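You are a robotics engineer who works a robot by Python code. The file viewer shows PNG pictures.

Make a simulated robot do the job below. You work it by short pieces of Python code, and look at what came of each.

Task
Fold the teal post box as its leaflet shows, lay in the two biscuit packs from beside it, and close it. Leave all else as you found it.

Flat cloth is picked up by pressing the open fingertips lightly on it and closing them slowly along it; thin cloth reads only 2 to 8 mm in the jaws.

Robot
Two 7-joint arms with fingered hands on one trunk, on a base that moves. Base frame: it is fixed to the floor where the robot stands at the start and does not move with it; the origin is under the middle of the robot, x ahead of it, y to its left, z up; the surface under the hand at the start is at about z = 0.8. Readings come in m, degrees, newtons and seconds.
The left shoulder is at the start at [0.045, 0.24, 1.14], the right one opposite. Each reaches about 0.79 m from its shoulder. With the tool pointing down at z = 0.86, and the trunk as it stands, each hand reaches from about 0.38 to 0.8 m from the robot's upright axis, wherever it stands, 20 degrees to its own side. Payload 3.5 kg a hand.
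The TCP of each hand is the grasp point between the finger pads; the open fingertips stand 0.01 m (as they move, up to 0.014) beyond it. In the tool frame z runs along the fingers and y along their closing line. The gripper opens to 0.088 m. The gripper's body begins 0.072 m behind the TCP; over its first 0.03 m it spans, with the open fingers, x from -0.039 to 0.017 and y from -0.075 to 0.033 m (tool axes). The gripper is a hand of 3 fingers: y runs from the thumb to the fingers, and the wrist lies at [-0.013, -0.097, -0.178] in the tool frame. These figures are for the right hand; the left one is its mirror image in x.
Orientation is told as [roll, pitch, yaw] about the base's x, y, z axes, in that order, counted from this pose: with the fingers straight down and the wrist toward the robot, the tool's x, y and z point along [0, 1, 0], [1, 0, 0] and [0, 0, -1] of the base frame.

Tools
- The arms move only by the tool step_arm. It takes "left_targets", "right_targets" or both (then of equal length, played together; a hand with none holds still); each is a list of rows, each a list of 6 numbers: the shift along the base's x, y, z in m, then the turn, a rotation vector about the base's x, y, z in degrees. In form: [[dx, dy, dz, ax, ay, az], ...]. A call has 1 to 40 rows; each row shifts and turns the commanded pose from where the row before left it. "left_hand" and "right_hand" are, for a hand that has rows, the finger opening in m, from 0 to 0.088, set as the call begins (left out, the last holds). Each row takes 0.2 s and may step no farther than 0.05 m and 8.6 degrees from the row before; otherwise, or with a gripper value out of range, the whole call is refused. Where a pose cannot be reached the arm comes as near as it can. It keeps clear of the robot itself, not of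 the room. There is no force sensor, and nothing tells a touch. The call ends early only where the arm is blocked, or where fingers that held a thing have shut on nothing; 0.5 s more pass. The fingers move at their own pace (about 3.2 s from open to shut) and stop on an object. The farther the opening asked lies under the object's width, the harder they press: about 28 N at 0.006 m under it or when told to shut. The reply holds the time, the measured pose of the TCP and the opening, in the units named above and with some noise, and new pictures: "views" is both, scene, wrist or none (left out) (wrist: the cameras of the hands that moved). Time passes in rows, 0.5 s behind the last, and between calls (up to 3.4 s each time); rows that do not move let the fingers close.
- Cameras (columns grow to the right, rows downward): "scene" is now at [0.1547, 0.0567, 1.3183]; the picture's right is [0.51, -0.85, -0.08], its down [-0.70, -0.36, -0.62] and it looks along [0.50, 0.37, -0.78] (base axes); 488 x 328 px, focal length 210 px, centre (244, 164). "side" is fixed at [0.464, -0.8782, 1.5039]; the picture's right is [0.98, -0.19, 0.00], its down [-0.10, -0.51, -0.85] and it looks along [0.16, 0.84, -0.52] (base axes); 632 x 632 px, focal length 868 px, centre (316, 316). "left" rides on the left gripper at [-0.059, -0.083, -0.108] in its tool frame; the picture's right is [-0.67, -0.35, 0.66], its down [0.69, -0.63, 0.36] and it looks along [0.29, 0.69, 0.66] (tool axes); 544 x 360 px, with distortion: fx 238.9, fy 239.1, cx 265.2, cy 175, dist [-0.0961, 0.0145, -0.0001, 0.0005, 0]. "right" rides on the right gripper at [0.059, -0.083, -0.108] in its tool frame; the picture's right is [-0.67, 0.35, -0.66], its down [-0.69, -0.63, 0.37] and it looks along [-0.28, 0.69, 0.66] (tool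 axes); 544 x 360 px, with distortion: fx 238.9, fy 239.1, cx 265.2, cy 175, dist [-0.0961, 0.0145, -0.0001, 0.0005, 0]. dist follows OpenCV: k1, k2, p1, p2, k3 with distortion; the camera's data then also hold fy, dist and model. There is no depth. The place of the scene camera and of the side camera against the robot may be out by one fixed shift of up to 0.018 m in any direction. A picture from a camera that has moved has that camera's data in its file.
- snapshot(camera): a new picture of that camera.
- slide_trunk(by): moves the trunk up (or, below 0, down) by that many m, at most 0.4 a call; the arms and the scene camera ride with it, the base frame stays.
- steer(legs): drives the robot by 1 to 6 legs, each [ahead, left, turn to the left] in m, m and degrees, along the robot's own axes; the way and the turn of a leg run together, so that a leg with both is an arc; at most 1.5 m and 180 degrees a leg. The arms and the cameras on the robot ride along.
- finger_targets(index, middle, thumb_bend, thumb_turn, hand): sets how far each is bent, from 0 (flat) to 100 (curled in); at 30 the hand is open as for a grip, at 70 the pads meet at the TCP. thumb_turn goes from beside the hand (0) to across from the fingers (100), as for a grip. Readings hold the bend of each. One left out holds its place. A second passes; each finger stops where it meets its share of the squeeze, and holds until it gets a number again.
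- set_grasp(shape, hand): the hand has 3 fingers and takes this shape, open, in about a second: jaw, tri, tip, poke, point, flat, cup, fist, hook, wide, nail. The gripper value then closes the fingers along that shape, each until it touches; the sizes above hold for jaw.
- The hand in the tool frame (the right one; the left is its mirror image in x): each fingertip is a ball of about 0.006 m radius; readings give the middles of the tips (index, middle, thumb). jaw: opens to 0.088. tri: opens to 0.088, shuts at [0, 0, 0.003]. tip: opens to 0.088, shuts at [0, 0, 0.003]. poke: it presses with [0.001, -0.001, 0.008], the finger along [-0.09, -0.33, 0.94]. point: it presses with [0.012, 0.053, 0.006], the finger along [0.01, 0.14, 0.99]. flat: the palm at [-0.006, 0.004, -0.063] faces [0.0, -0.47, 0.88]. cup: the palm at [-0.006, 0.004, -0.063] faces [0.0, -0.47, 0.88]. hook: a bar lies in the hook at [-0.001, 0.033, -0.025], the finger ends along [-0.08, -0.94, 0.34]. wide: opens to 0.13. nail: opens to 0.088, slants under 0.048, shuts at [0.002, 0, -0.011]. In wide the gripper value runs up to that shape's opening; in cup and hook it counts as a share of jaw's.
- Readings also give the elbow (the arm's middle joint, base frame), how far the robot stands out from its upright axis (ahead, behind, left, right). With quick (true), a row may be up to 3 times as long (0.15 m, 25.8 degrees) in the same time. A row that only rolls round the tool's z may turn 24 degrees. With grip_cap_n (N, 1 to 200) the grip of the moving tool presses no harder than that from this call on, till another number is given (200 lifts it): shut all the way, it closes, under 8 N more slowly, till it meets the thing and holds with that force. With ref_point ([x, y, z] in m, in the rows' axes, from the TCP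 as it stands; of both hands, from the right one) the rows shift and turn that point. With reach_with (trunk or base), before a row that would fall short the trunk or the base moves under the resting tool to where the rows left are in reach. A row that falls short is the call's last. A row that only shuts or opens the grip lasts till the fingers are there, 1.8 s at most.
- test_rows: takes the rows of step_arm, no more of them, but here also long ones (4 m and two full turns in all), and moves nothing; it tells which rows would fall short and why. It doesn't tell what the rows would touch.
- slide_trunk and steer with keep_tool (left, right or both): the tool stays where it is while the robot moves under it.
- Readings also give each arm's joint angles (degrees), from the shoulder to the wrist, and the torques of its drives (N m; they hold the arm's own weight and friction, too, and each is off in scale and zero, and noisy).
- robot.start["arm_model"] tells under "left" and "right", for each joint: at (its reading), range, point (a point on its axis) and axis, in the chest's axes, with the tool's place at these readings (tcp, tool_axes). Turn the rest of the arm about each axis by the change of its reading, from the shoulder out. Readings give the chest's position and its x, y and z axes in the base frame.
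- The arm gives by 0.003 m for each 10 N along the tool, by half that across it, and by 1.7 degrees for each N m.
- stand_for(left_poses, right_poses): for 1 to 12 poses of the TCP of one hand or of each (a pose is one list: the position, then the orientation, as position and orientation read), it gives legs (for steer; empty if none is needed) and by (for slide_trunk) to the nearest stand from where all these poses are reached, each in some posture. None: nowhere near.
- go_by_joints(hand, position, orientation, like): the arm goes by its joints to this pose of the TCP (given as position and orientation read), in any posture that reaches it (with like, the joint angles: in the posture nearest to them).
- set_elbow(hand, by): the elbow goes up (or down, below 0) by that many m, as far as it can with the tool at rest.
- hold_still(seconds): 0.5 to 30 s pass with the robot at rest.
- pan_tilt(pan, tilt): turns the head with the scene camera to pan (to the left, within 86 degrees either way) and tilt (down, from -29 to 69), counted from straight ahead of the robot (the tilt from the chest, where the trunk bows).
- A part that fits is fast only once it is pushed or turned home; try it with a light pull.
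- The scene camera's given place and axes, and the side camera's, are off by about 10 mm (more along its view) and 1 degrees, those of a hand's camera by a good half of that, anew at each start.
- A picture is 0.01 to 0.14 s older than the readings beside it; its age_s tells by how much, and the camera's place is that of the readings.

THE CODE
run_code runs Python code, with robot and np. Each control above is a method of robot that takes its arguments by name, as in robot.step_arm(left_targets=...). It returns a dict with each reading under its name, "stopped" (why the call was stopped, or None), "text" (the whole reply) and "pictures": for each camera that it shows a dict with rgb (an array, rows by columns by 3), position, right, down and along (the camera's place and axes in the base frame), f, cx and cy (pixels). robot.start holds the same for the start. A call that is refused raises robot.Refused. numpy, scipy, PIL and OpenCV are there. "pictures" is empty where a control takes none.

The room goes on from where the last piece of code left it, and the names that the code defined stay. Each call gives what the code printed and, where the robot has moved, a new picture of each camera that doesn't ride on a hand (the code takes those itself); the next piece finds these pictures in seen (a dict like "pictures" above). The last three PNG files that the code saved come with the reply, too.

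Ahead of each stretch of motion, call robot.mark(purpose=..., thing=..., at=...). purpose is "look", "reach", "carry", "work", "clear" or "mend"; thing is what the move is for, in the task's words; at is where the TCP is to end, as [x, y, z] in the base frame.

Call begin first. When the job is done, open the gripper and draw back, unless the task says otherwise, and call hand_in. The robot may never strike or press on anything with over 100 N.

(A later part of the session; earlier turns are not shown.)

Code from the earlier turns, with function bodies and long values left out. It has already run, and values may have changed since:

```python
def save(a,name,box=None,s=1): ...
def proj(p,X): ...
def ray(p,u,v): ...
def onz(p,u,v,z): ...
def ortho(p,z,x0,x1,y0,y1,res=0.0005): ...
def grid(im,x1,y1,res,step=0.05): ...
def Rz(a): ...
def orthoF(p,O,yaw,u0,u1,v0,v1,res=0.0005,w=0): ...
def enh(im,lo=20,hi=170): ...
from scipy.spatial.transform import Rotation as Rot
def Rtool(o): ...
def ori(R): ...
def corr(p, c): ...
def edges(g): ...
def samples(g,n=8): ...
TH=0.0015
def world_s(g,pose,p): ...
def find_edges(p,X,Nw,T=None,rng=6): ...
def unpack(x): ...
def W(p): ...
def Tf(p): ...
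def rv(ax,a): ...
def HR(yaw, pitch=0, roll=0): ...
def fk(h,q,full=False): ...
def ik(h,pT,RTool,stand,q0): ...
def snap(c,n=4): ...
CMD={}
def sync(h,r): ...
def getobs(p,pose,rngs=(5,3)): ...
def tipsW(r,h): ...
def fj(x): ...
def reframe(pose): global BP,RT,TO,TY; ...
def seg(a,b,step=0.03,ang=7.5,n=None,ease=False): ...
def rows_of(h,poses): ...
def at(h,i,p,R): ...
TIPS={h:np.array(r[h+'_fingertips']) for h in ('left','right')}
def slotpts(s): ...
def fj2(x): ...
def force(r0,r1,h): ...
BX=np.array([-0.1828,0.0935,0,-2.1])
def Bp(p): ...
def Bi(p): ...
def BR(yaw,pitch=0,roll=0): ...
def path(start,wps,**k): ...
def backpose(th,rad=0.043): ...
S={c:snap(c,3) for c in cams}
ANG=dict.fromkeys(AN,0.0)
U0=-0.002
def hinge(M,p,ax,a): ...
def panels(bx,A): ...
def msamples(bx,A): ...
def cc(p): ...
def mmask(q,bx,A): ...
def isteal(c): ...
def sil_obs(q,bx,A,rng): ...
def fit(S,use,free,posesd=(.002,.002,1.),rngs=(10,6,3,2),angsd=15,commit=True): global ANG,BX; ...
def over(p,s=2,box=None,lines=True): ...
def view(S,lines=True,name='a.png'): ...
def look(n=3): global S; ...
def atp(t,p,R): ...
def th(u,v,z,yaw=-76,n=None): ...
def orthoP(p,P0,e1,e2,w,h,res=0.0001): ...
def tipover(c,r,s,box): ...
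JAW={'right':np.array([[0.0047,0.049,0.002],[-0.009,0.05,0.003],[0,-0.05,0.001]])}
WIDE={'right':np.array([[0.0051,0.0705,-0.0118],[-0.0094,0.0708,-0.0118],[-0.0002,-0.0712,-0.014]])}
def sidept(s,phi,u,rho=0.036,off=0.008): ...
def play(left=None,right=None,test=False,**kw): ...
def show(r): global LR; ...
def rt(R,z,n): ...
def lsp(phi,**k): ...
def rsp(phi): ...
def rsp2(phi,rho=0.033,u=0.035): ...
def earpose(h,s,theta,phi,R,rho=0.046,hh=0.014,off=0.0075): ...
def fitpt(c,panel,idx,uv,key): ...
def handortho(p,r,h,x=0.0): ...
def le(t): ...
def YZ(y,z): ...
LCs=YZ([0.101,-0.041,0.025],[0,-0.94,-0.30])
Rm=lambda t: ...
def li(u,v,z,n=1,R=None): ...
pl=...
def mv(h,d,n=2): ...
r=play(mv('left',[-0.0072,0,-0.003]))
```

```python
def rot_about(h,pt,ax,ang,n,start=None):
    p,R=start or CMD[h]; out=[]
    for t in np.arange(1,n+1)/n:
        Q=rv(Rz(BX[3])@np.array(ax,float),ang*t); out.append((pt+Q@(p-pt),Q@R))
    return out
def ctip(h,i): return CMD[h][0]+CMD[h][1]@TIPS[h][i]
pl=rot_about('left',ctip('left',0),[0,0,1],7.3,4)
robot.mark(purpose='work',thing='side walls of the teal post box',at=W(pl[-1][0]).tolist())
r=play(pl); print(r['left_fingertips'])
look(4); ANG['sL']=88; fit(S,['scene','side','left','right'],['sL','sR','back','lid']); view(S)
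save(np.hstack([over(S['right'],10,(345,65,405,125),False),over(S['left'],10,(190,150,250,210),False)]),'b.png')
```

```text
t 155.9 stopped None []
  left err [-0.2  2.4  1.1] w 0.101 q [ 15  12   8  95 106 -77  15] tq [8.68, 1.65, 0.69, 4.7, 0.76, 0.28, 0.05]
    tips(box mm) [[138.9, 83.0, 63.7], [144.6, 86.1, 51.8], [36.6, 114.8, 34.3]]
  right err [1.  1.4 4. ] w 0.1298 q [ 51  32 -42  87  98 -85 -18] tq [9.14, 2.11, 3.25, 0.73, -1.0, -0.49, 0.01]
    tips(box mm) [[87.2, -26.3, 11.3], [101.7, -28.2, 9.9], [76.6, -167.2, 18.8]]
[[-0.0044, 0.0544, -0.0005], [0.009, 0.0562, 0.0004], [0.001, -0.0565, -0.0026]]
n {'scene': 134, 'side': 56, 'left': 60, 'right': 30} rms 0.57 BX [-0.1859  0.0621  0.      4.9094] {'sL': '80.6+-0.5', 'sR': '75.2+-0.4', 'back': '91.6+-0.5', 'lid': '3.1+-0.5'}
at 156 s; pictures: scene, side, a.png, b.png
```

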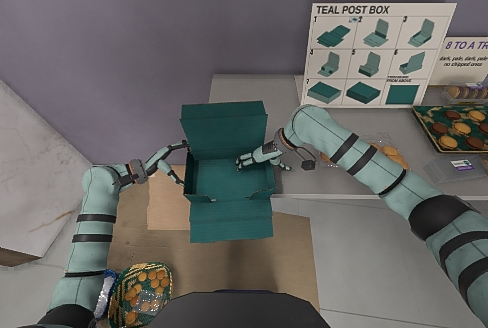

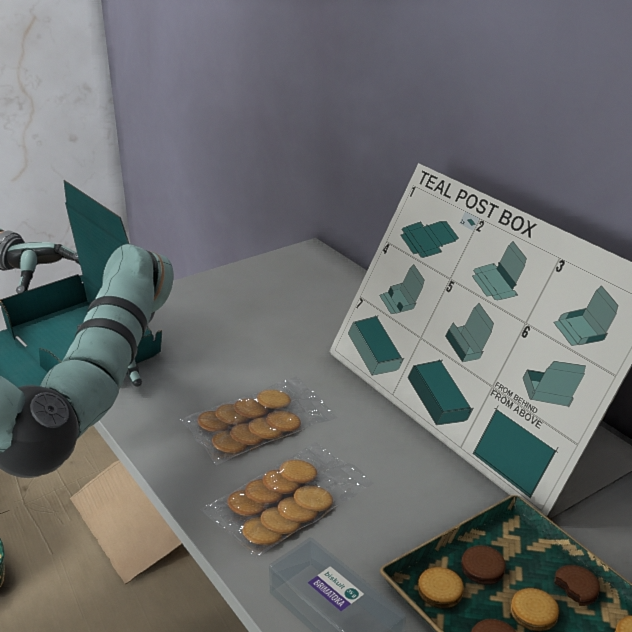

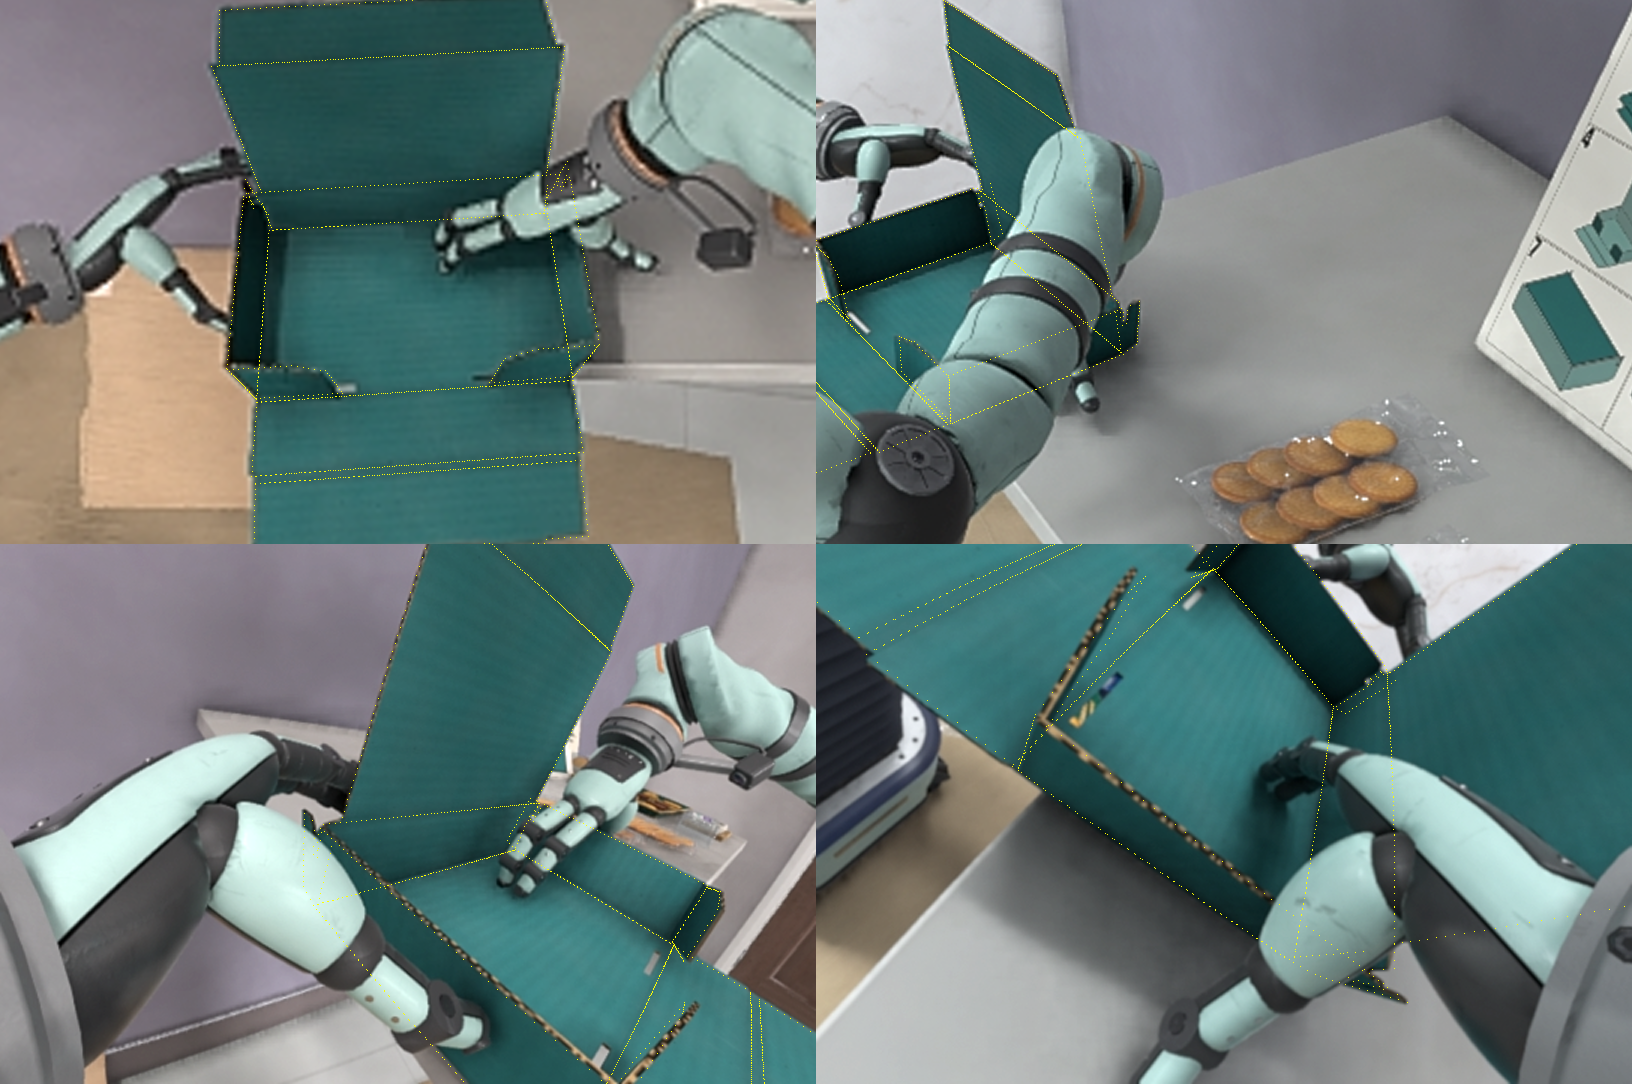

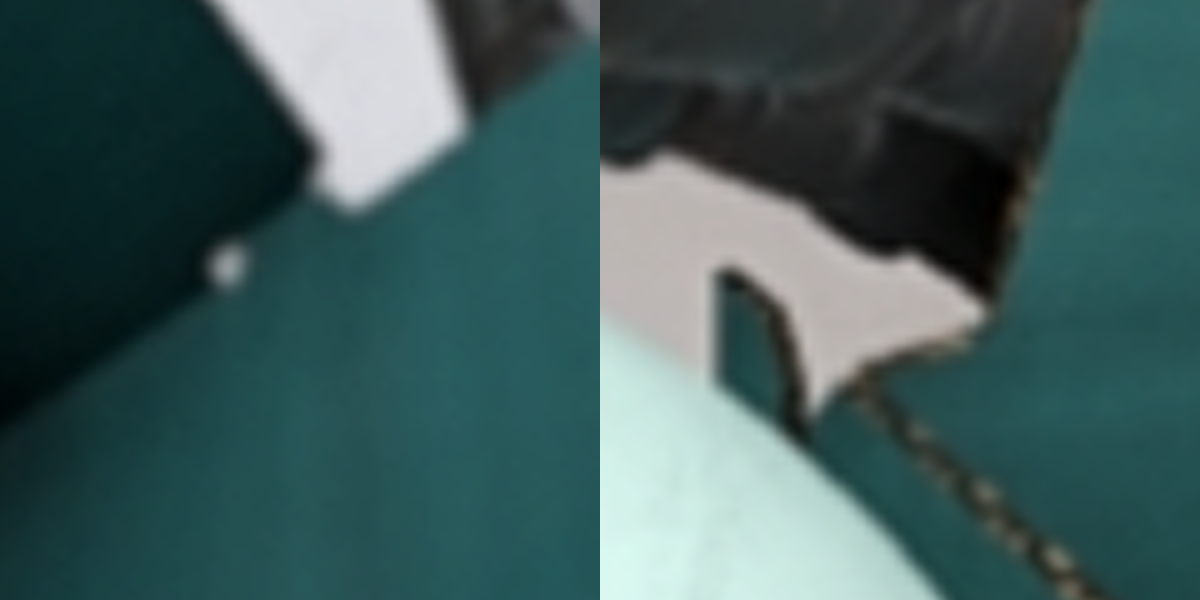

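```python
a=rot_about('left',ctip('left',0),[0,0,1],-1.5,1)[-1]; d=Rz(BX[3])@np.array([0.0026,0,0]); a=(a[0]+d*0.7,a[1])
pl=[a,a]+rot_about('left',ctip('left',0)+d,[0,0,1],2.2,3,start=(CMD['left'][0]+d,CMD['left'][1]))
r=play(pl); print(r['left_fingertips'])
look(4); ANG['sL']=85; ANG['back']=90; fit(S,['scene','side','left','right'],['sL','sR','back','lid'])
save(np.hstack([over(S['right'],10,(345,65,405,125),False),over(S['left'],10,(190,150,250,210),False)]),'b.png')
```

```text
t 157.3 stopped None []
  left err [-0.5  1.8  0.8] w 0.1002 q [ 14  13   6  96 104 -71  15] tq [7.88, 2.52, 0.82, 4.56, 0.51, -0.13, 0.0]
    tips(box mm) [[144.5, 83.0, 64.1], [148.2, 86.1, 51.3], [39.1, 110.3, 35.5]]
  right err [0.9 1.2 3.5] w 0.13 q [ 51  32 -42  87  98 -85 -18] tq [10.14, 2.18, 3.3, 0.63, -1.03, -0.54, -0.03]
    tips(box mm) [[87.4, -25.6, 10.5], [101.6, -26.7, 10.1], [75.0, -166.3, 18.5]]
[[-0.0046, 0.0563, -0.0012], [0.009, 0.0562, 0.0004], [-0.0007, -0.0562, -0.0019]]
n {'scene': 140, 'side': 56, 'left': 60, 'right': 30} rms 0.58 BX [-0.1858  0.0619  0.      4.9346] {'sL': '92.4+-0.4', 'sR': '75.2+-0.4', 'back': '89.9+-0.4', 'lid': '2.7+-0.5'}
at 157 s; pictures: scene, side, b.png
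```

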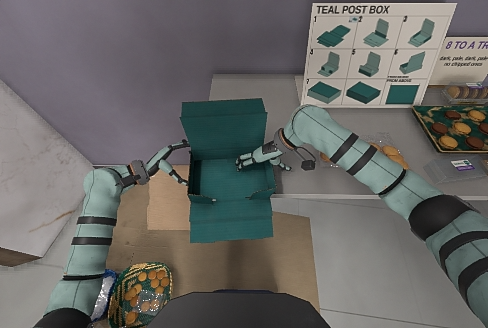

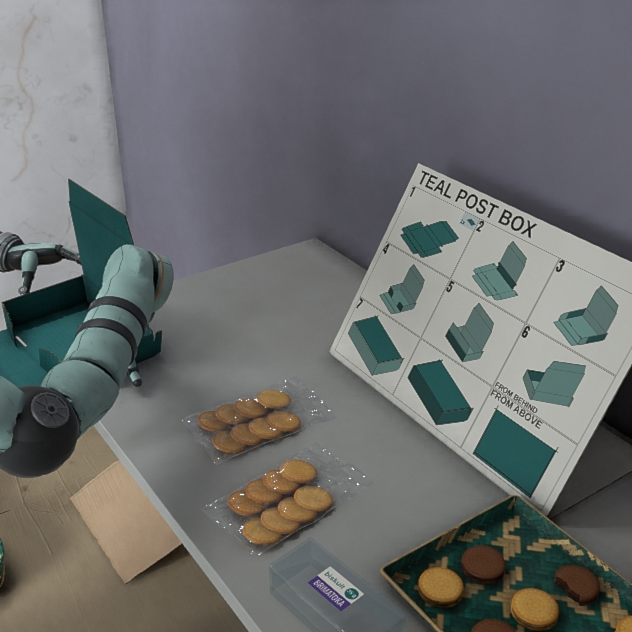

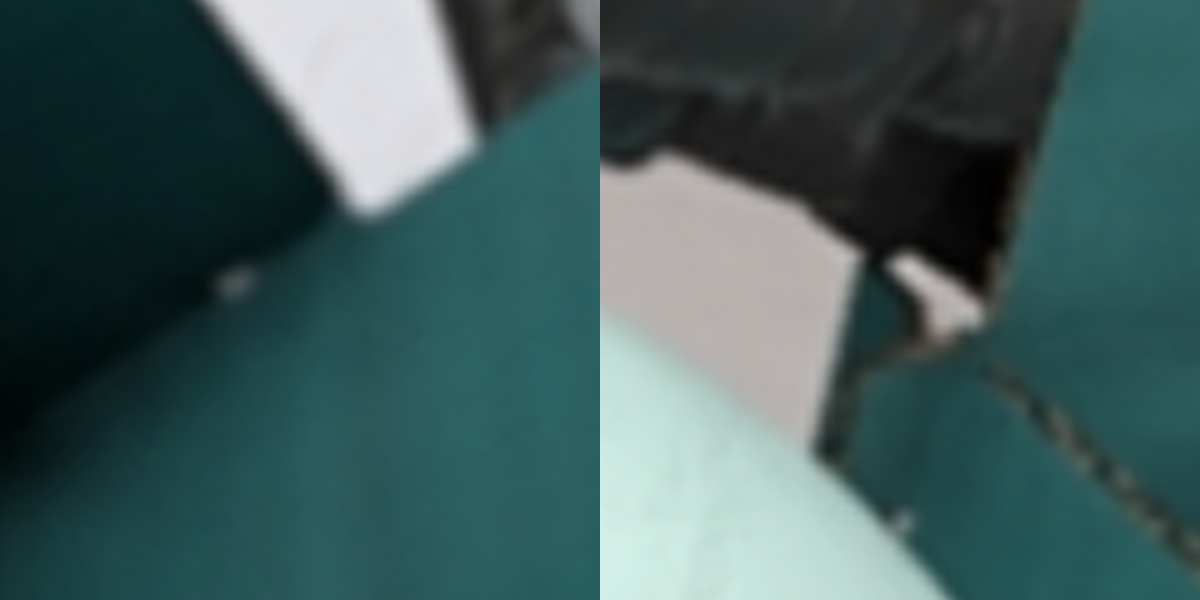

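```python
pm=(ctip('right',0)+ctip('right',1))/2
pr=rot_about('right',pm,[0,0,1],-19,5)
robot.mark(purpose='work',thing='right side wall of the teal post box',at=W(pr[-1][0]).tolist())
r=play(right=pr)
look(4); ANG['sR']=82; fit(S,['scene','side','left','right'],['sL','sR','back','lid']); view(S)
```

```text
t 158.8 stopped None []
  left err [-0.7  1.4  0.3] w 0.1017 q [ 14  13   6  96 104 -72  14] tq [8.02, 2.34, 1.53, 4.99, 0.56, 0.29, 0.0]
    tips(box mm) [[141.1, 82.7, 64.3], [148.0, 85.9, 50.8], [40.2, 110.6, 33.9]]
  right err [0.5 1.8 3.8] w 0.1299 q [ 46  34 -43 100  81 -80   8] tq [8.23, 2.36, 4.18, 1.06, -0.75, -0.48, -0.03]
    tips(box mm) [[87.3, -22.2, 10.5], [101.6, -26.8, 9.1], [30.2, -151.3, 19.2]]
n {'scene': 137, 'side': 65, 'left': 59, 'right': 23} rms 0.6 BX [-0.1858  0.0615  0.      4.9524] {'sL': '92.0+-0.4', 'sR': '83.7+-0.6', 'back': '90.2+-0.4', 'lid': '2.3+-0.4'}
at 159 s; pictures: scene, side, a.png
```

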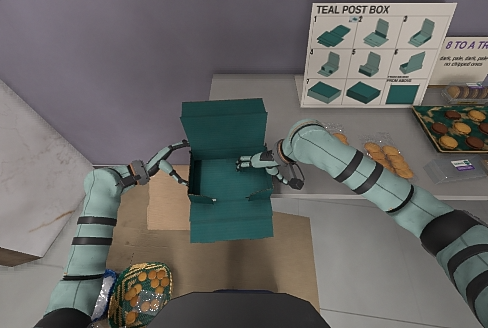

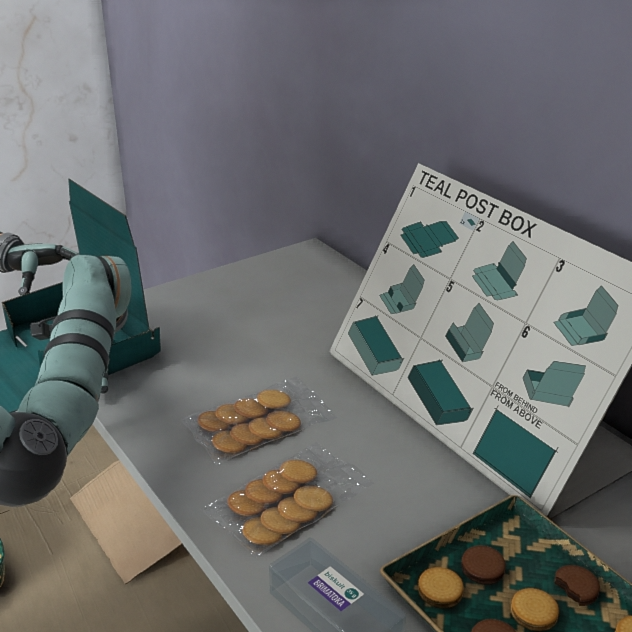

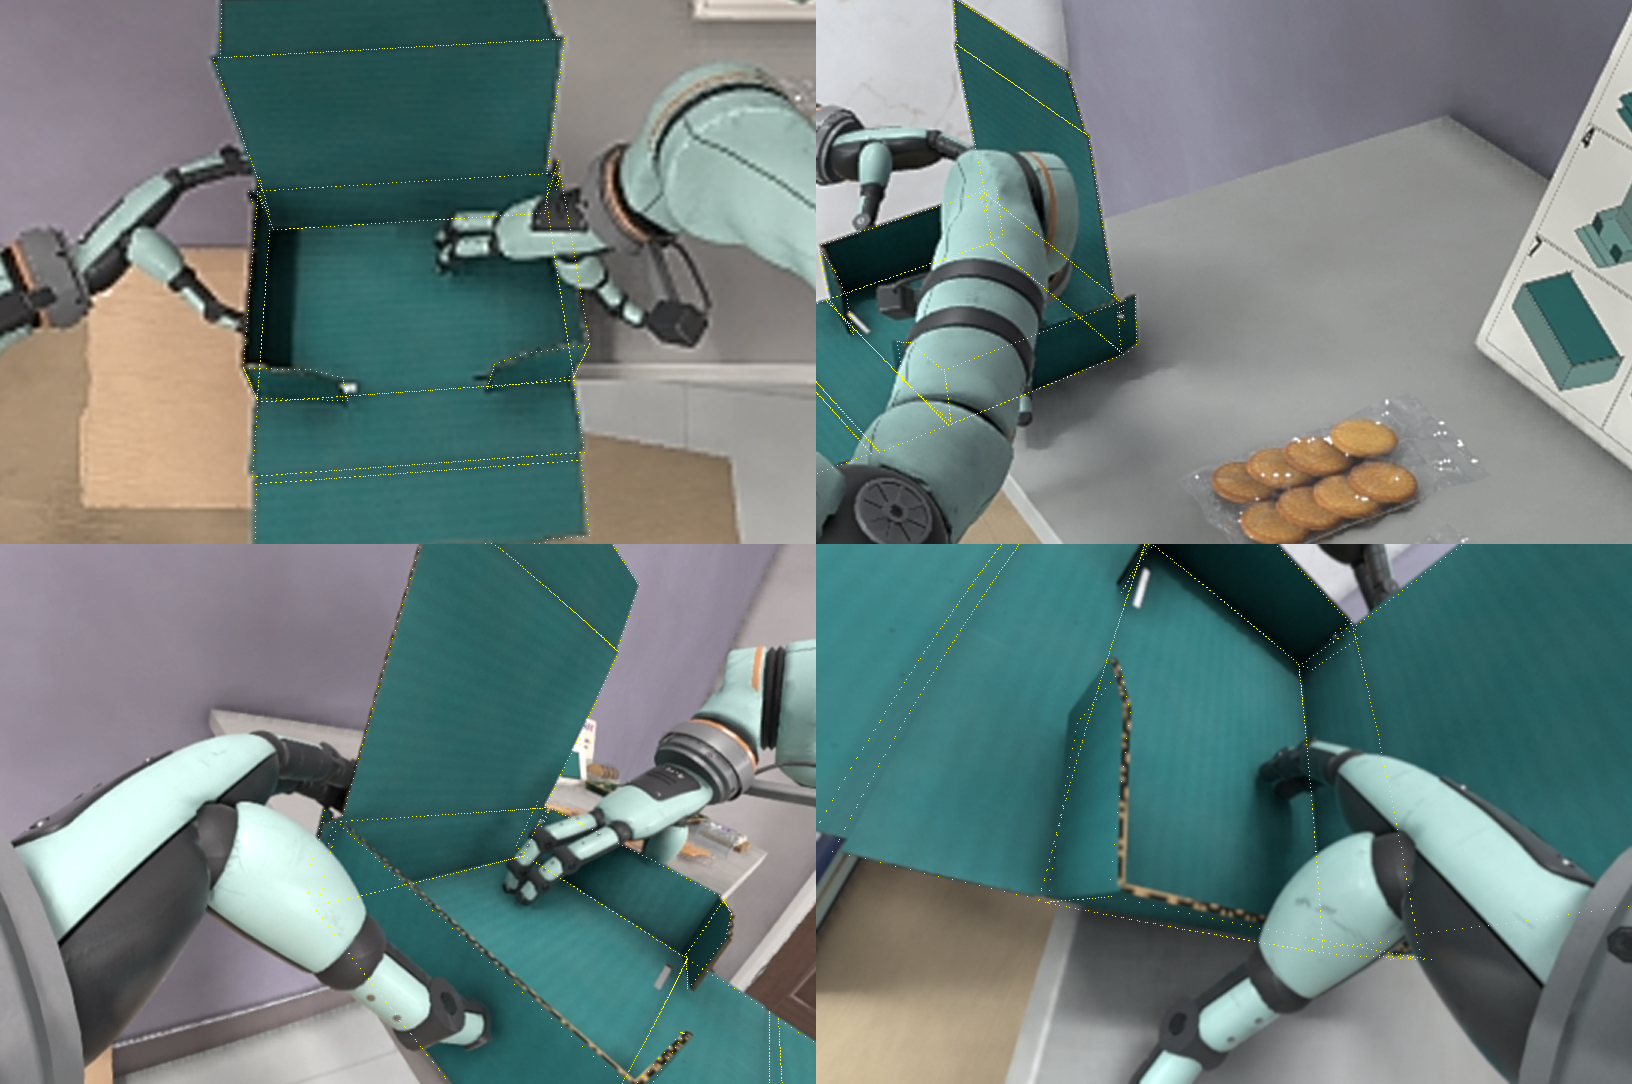

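```python
r=play(right=rot_about('right',pm,[0,0,1],-5.5,2))
d1=Rz(BX[3])@np.array([0.007,0.0003,0]); d2=Rz(BX[3])@np.array([0.009,0.011,0.002])
pl=path(CMD['left'],[(CMD['left'][0]+d1,CMD['left'][1],3),(CMD['left'][0]+d2,CMD['left'][1],3)])
robot.mark(purpose='clear',thing='left side wall of the teal post box',at=W(pl[-1][0]).tolist())
r=play(pl)
look(4); ANG['sR']=90; ANG['sL']=88; ANG['back']=89; fit(S,['scene','side','left','right'],['sL','sR','back','lid']); view(S)
```

```text
t 159.7 stopped None []
  left err [-0.9  2.1  0.6] w 0.0992 q [ 14  13   6  96 105 -72  14] tq [8.39, 2.85, 0.74, 4.78, 0.61, 0.33, 0.06]
    tips(box mm) [[139.0, 83.5, 62.2], [144.2, 86.8, 49.1], [45.2, 109.5, 34.7]]
  right err [2.2 2.2 4.1] w 0.13 q [ 44  34 -44 103  76 -80  17] tq [7.45, 2.06, 3.83, 0.54, -0.38, -0.48, -0.04]
    tips(box mm) [[89.5, -21.0, 11.0], [102.7, -27.9, 10.5], [20.2, -143.7, 18.8]]
t 161.2 stopped None []
  left err [ 0.6  1.5 -0. ] w 0.1011 q [ 15  15   7  94 106 -72  14] tq [8.34, 3.5, 1.63, 4.57, 0.57, 0.32, 0.01]
    tips(box mm) [[153.7, 94.1, 65.2], [158.4, 98.2, 52.2], [48.4, 121.5, 35.7]]
  right err [2.3 1.9 4.4] w 0.1295 q [ 44  34 -44 103  75 -80  17] tq [7.44, 2.44, 3.06, 0.87, -0.32, -0.69, 0.0]
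    tips(box mm) [[89.8, -21.4, 11.3], [102.8, -28.7, 9.9], [20.6, -144.5, 20.1]]
n {'scene': 139, 'side': 65, 'left': 62, 'right': 21} rms 0.58 BX [-0.1858  0.0605  0.      5.0894] {'sL': '91.6+-0.4', 'sR': '91.8+-0.7', 'back': '88.2+-0.3', 'lid': '1.7+-0.4'}
at 161 s; pictures: scene, side, a.png
```

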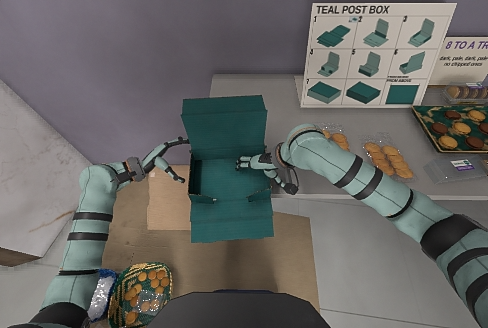

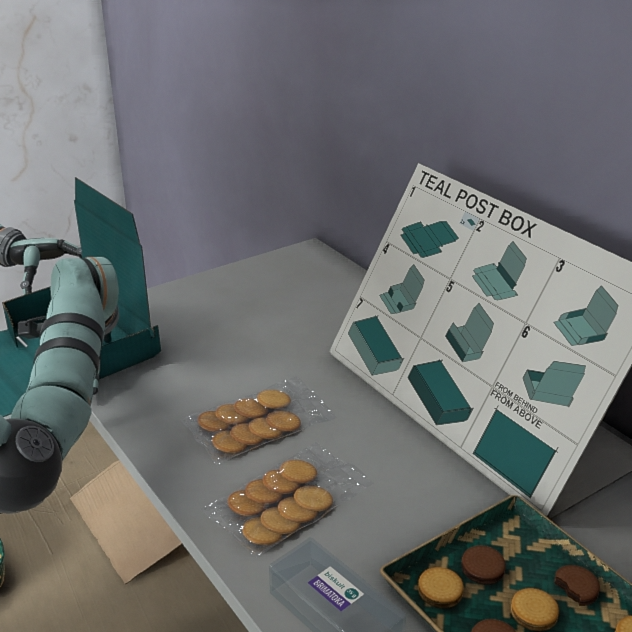

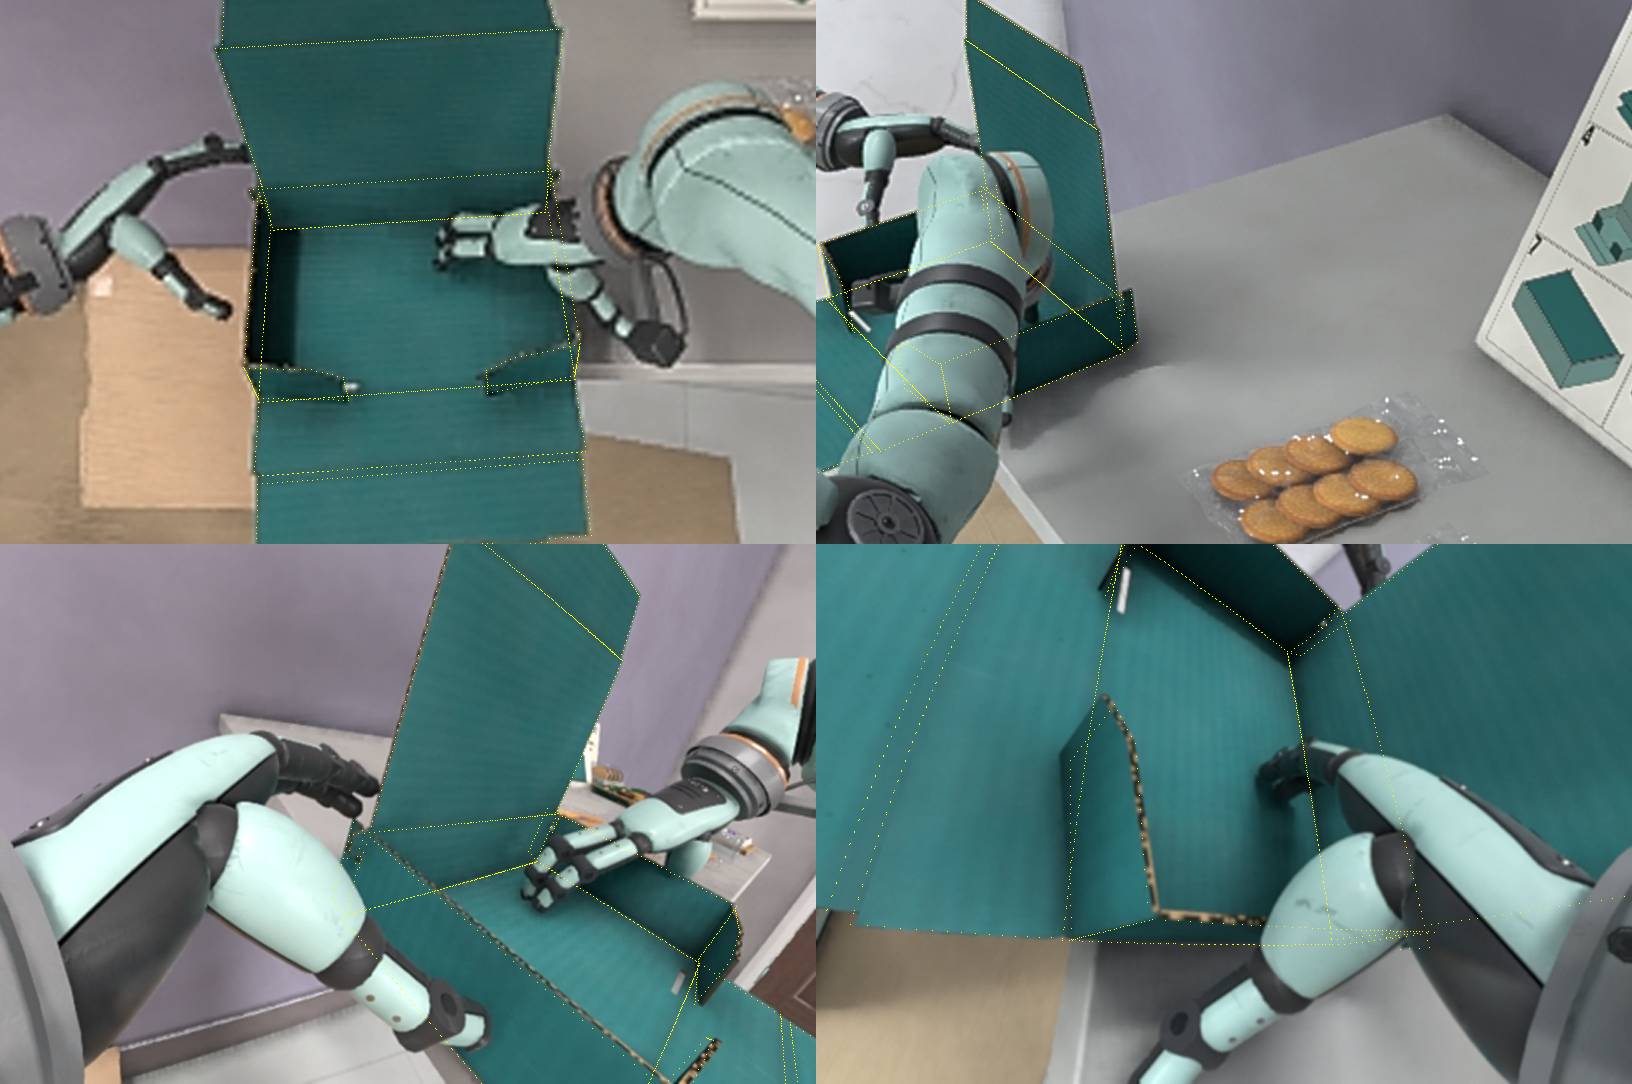

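```python
def handmodel(h,w):
    ws=[0,0.046,0.088,0.13]; I=lambda l:np.array([np.interp(w,ws,[p[0] for p in l]),np.interp(w,ws,[p[1] for p in l])])/1000
    f=[I([(28,-66)]*4),I([(27,-28),(44,-31.5),(51,-35),(62,-50)]),I([(16,-8),(39,-8),(55,-12),(70,-27)]),I([(6,3),(29,3),(49.5,2.5),(70.5,-12)])]
    t=[I([(-26,-72)]*4),I([(-23,-43),(-29,-43),(-34,-45),(-37,-45)]),I([(-15,-12),(-31,-13),(-44,-15),(-56,-20)]),I([(-7,3),(-29,3),(-50,1),(-71,-14)])]
    s=1 if h=='right' else -1; out={}
    for k,ch,xs,rs in (('index',f,[.008,.0065,.0055,.005],[.009,.008,.007,.0065]),('middle',f,[-.012,-.0105,-.0095,-.009],[.009,.008,.007,.0065]),('thumb',t,[.004,.002,0,0],[.013,.009,.007,.006])):
        J=np.array([[s*x,p[0],p[1],rr_] for x,p,rr_ in zip(xs,ch,rs)])
        out[k]=np.vstack([np.linspace(J[i],J[i+1],6) for i in range(3)])
    return out
def frontgeo(beta,psi):
    d=lambda a:np.array([-np.cos(np.radians(a)),0,np.sin(np.radians(a))]); n=lambda a:np.array([np.sin(np.radians(a)),0,np.cos(np.radians(a))])
    p0=np.array([U0,0,TH/2]); p1=p0+0.0498*d(beta); p2=p1+0.005*d(beta+psi/2)
    return p0,n(beta),p2,d(beta+psi),n(beta+psi)
def frontpose(beta,psi,yaw,pitch,rho,v,w=0.046):
    Rb=HR(yaw,pitch,0); M=handmodel('left',w); F=np.vstack([M['index'],M['middle']]); Xf=F[:,:3]@Rb.T
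    p0,n0,p2,d2,n2=frontgeo(beta,psi); tip=(M['index'][-1,:3]+M['middle'][-1,:3])/2@Rb.T
    al=(Xf-tip)@d2+rho; ok=(al<0.049)&(al>-0.004)&(Xf[:,1]-tip[1]+v<0.103)
    dep=((Xf-tip)@n2+F[:,3])[ok].max()
    P=p2+rho*d2-(dep+TH/2)*n2+[0,v,0]-tip
    Xt=M['thumb'][:,:3]@Rb.T+P; okt=(Xt[:,2]<0.056)|(np.arange(len(Xt))==len(Xt)-1)
    gap=(-((Xt-p0)@n0)-M['thumb'][:,3]-TH/2)[okt].min()
    return (Bp(P),Rz(BX[3])@Rb),gap,P+tip,Xt[-1]
from scipy.optimize import brentq
PH1=[(-10,0,-66,72,.024,.06),(0,0,-66,72,.024,.06),(12,0,-66,72,.025,.06),(24,0,-65,71,.027,.059),(36,0,-63,69,.029,.058),(48,0,-60,66,.031,.056),(59,2,-57,63,.033,.054),(69,9,-53,60,.034,.052),(78,16,-49,57,.035,.05),(85,22,-45,54,.036,.048),(89,28,-42,51,.036,.046)]
for a in PH1:
    q,g,tip,th_=frontpose(*a); print(a,round(g,4),tip.round(3),th_.round(3))
for psi,yaw in ((35,-39),(50,-34),(65,-28),(80,-22),(95,-17),(110,-14),(120,-12)):
    pit=brentq(lambda p:frontpose(89.5,psi,yaw,p,.034,.045)[1]-0.0005,0,80); q,g,tip,th_=frontpose(89.5,psi,yaw,pit,.034,.045); print(psi,round(pit,1),tip.round(3),th_.round(3))
```

```text
(-10, 0, -66, 72, 0.024, 0.06) 0.0444 [-0.073  0.06  -0.049] [-0.082  0.076 -0.104]
(0, 0, -66, 72, 0.024, 0.06) 0.0491 [-0.081  0.06  -0.033] [-0.09   0.076 -0.088]
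(12, 0, -66, 72, 0.025, 0.06) 0.0557 [-0.087  0.06  -0.014] [-0.096  0.076 -0.069]
(24, 0, -65, 71, 0.027, 0.059) 0.0593 [-0.089  0.059  0.006] [-0.099  0.075 -0.049]
(36, 0, -63, 69, 0.029, 0.058) 0.0605 [-0.086  0.058  0.028] [-0.097  0.076 -0.026]
(48, 0, -60, 66, 0.031, 0.056) 0.0589 [-0.076  0.056  0.05 ] [-0.089  0.075 -0.003]
(59, 2, -57, 63, 0.033, 0.054) 0.0499 [-0.061  0.054  0.068] [-0.077  0.075  0.016]
(69, 9, -53, 60, 0.034, 0.052) 0.037 [-0.042  0.052  0.082] [-0.061  0.074  0.032]
(78, 16, -49, 57, 0.035, 0.05) 0.0268 [-0.023  0.05   0.09 ] [-0.045  0.073  0.042]
(85, 22, -45, 54, 0.036, 0.048) 0.0194 [-0.007  0.048  0.093] [-0.032  0.071  0.046]
(89, 28, -42, 51, 0.036, 0.046) 0.0145 [0.004 0.046 0.093] [-0.024  0.069  0.048]
35 67.0 [0.009 0.045 0.09 ] [-0.01   0.058  0.036]
50 55.0 [0.019 0.045 0.085] [-0.01   0.062  0.037]
65 45.7 [0.027 0.045 0.077] [-0.01   0.062  0.036]
80 39.4 [0.033 0.045 0.068] [-0.01   0.06   0.031]
95 36.5 [0.036 0.045 0.059] [-0.009  0.057  0.024]
110 36.6 [0.036 0.045 0.049] [-0.009  0.054  0.015]
120 38.7 [0.035 0.045 0.043] [-0.009  0.052  0.007]
at 161 s; pictures: none, as the robot has not moved
```

```python
st0=frontpose(*PH1[0])[0]; Rs=st0[1]; Ra=CMD['left'][1]
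Rm=lambda t:Rot.from_rotvec(t*Rot.from_matrix(Rs@Ra.T).as_rotvec()).as_matrix()@Ra
pl=path(CMD['left'],[at('left',0,Bp([0.162,0.135,0.07]),Ra)+(2,),(Bp([0.07,0.165,0.03]),Rm(0.25),3),(Bp([-0.06,0.16,-0.05]),Rm(0.85),7),(st0[0]+[0,0.05,0.003],Rs,2),(st0[0]+[0,0,0.003],Rs,3)])
pr=rot_about('right',pm,[0,0,1],24,6)
t=play(pl+[frontpose(*a)[0] for a in PH1[1:]]+[frontpose(89.5,a,b,c,.034,.045)[0] for a,b,c in ((45,-35,48),(62,-28,43),(80,-22,39),(95,-17,33),(120,-10,20))],pr,test=True)
if t['text'].startswith('every'):
    robot.mark(purpose='reach',thing='front wall of the teal post box',at=W(pl[-1][0]).tolist())
    r=play(pl,pr,left_hand=0.046); print(r['left_fingertips'])
    look(); fit(S,['scene','side','left','right'],['sL','sR','back','lid']); view(S)
```

```text
32 rows: every row is in reach
t 165.2 stopped None []
  left err [-0.9  0.7  1.2] w 0.0457 q [ -9  -1   4  81 148 -97 -93] tq [2.28, 0.57, 0.48, 4.05, 0.55, -0.04, 0.07]
    tips(box mm) [[-80.1, 58.0, -44.8], [-68.0, 64.0, -44.8], [-83.1, 77.1, -101.1]]
  right err [1.4 0.2 3.4] w 0.1296 q [ 51  33 -43  87  97 -83 -17] tq [9.87, 1.5, 3.14, 2.54, 0.01, -0.45, -0.09]
    tips(box mm) [[88.2, -25.2, 10.4], [103.1, -26.7, 9.0], [74.3, -165.8, 19.0]]
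[[-0.0046, 0.0291, 0.0031], [0.009, 0.0288, 0.0025], [0.0003, -0.0303, 0.0028]]
n {'scene': 143, 'side': 59, 'left': 36, 'right': 32} rms 0.56 BX [-0.1845  0.0612  0.      5.0941] {'sL': '92.4+-0.5', 'sR': '93.7+-0.4', 'back': '89.1+-0.6', 'lid': '0.8+-0.7'}
at 165 s; pictures: scene, side, a.png
```

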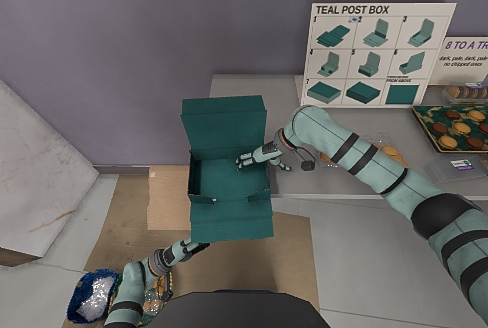

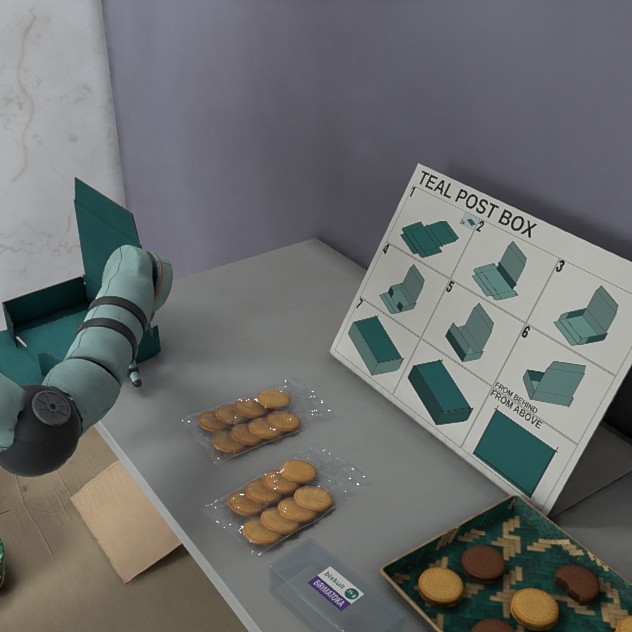

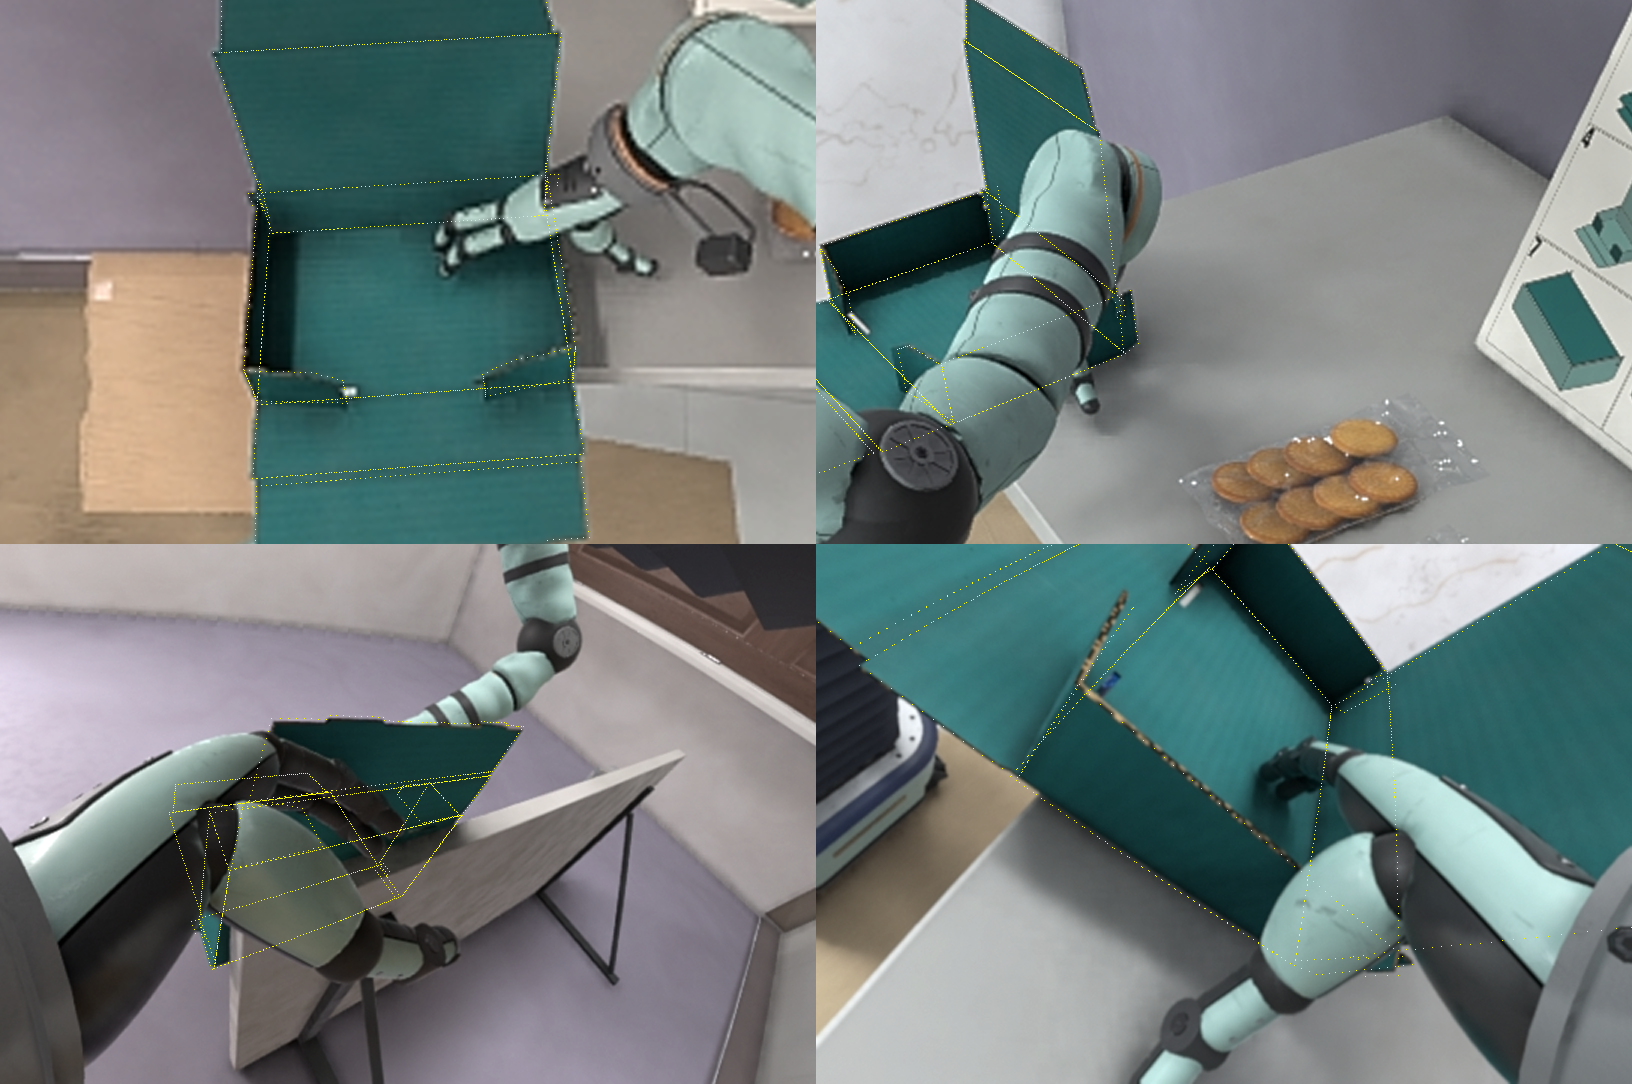

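```python
TIPS['left']=np.array(r['left_fingertips'])
pl=[frontpose(*a)[0] for a in PH1[1:7]]
pl=path(CMD['left'],[p+(1 if i in(0,) else 2,) for i,p in enumerate(pl)])
robot.mark(purpose='work',thing='front wall of the teal post box',at=W(frontpose(*PH1[-1])[0][0]).tolist())
r=play(pl)
look(); ANG['front']=55; ANG['top']=3; ANG['inner']=3; ANG['sL']=89; ANG['sR']=88; fit(S,['scene','side','left','right'],['sL','sR','back','front','inner']); view(S)
```

```text
t 167.8 stopped None []
  left err [-0.1  1.4  0.5] w 0.0462 q [-21   9  -8 120 125 -56 -85] tq [0.97, 0.5, 0.98, 4.99, 0.68, 0.12, 0.01]
    tips(box mm) [[-67.0, 51.7, 68.7], [-56.0, 59.6, 68.7], [-77.5, 77.2, 15.9]]
  right err [1.1 0.5 3.5] w 0.1296 q [ 51  32 -43  87  97 -83 -17] tq [9.86, 2.15, 3.46, 2.11, -0.3, -0.44, -0.03]
    tips(box mm) [[86.5, -25.6, 10.5], [101.3, -27.1, 9.1], [72.8, -166.1, 19.1]]
n {'scene': 149, 'side': 89, 'left': 78, 'right': 36} rms 0.58 BX [-0.1855  0.0617  0.      4.9975] {'sL': '85.7+-0.4', 'sR': '84.9+-0.4', 'back': '88.6+-0.1', 'front': '55.1+-0.3', 'inner': '8.8+-0.6'}
at 168 s; pictures: scene, side, a.png
```

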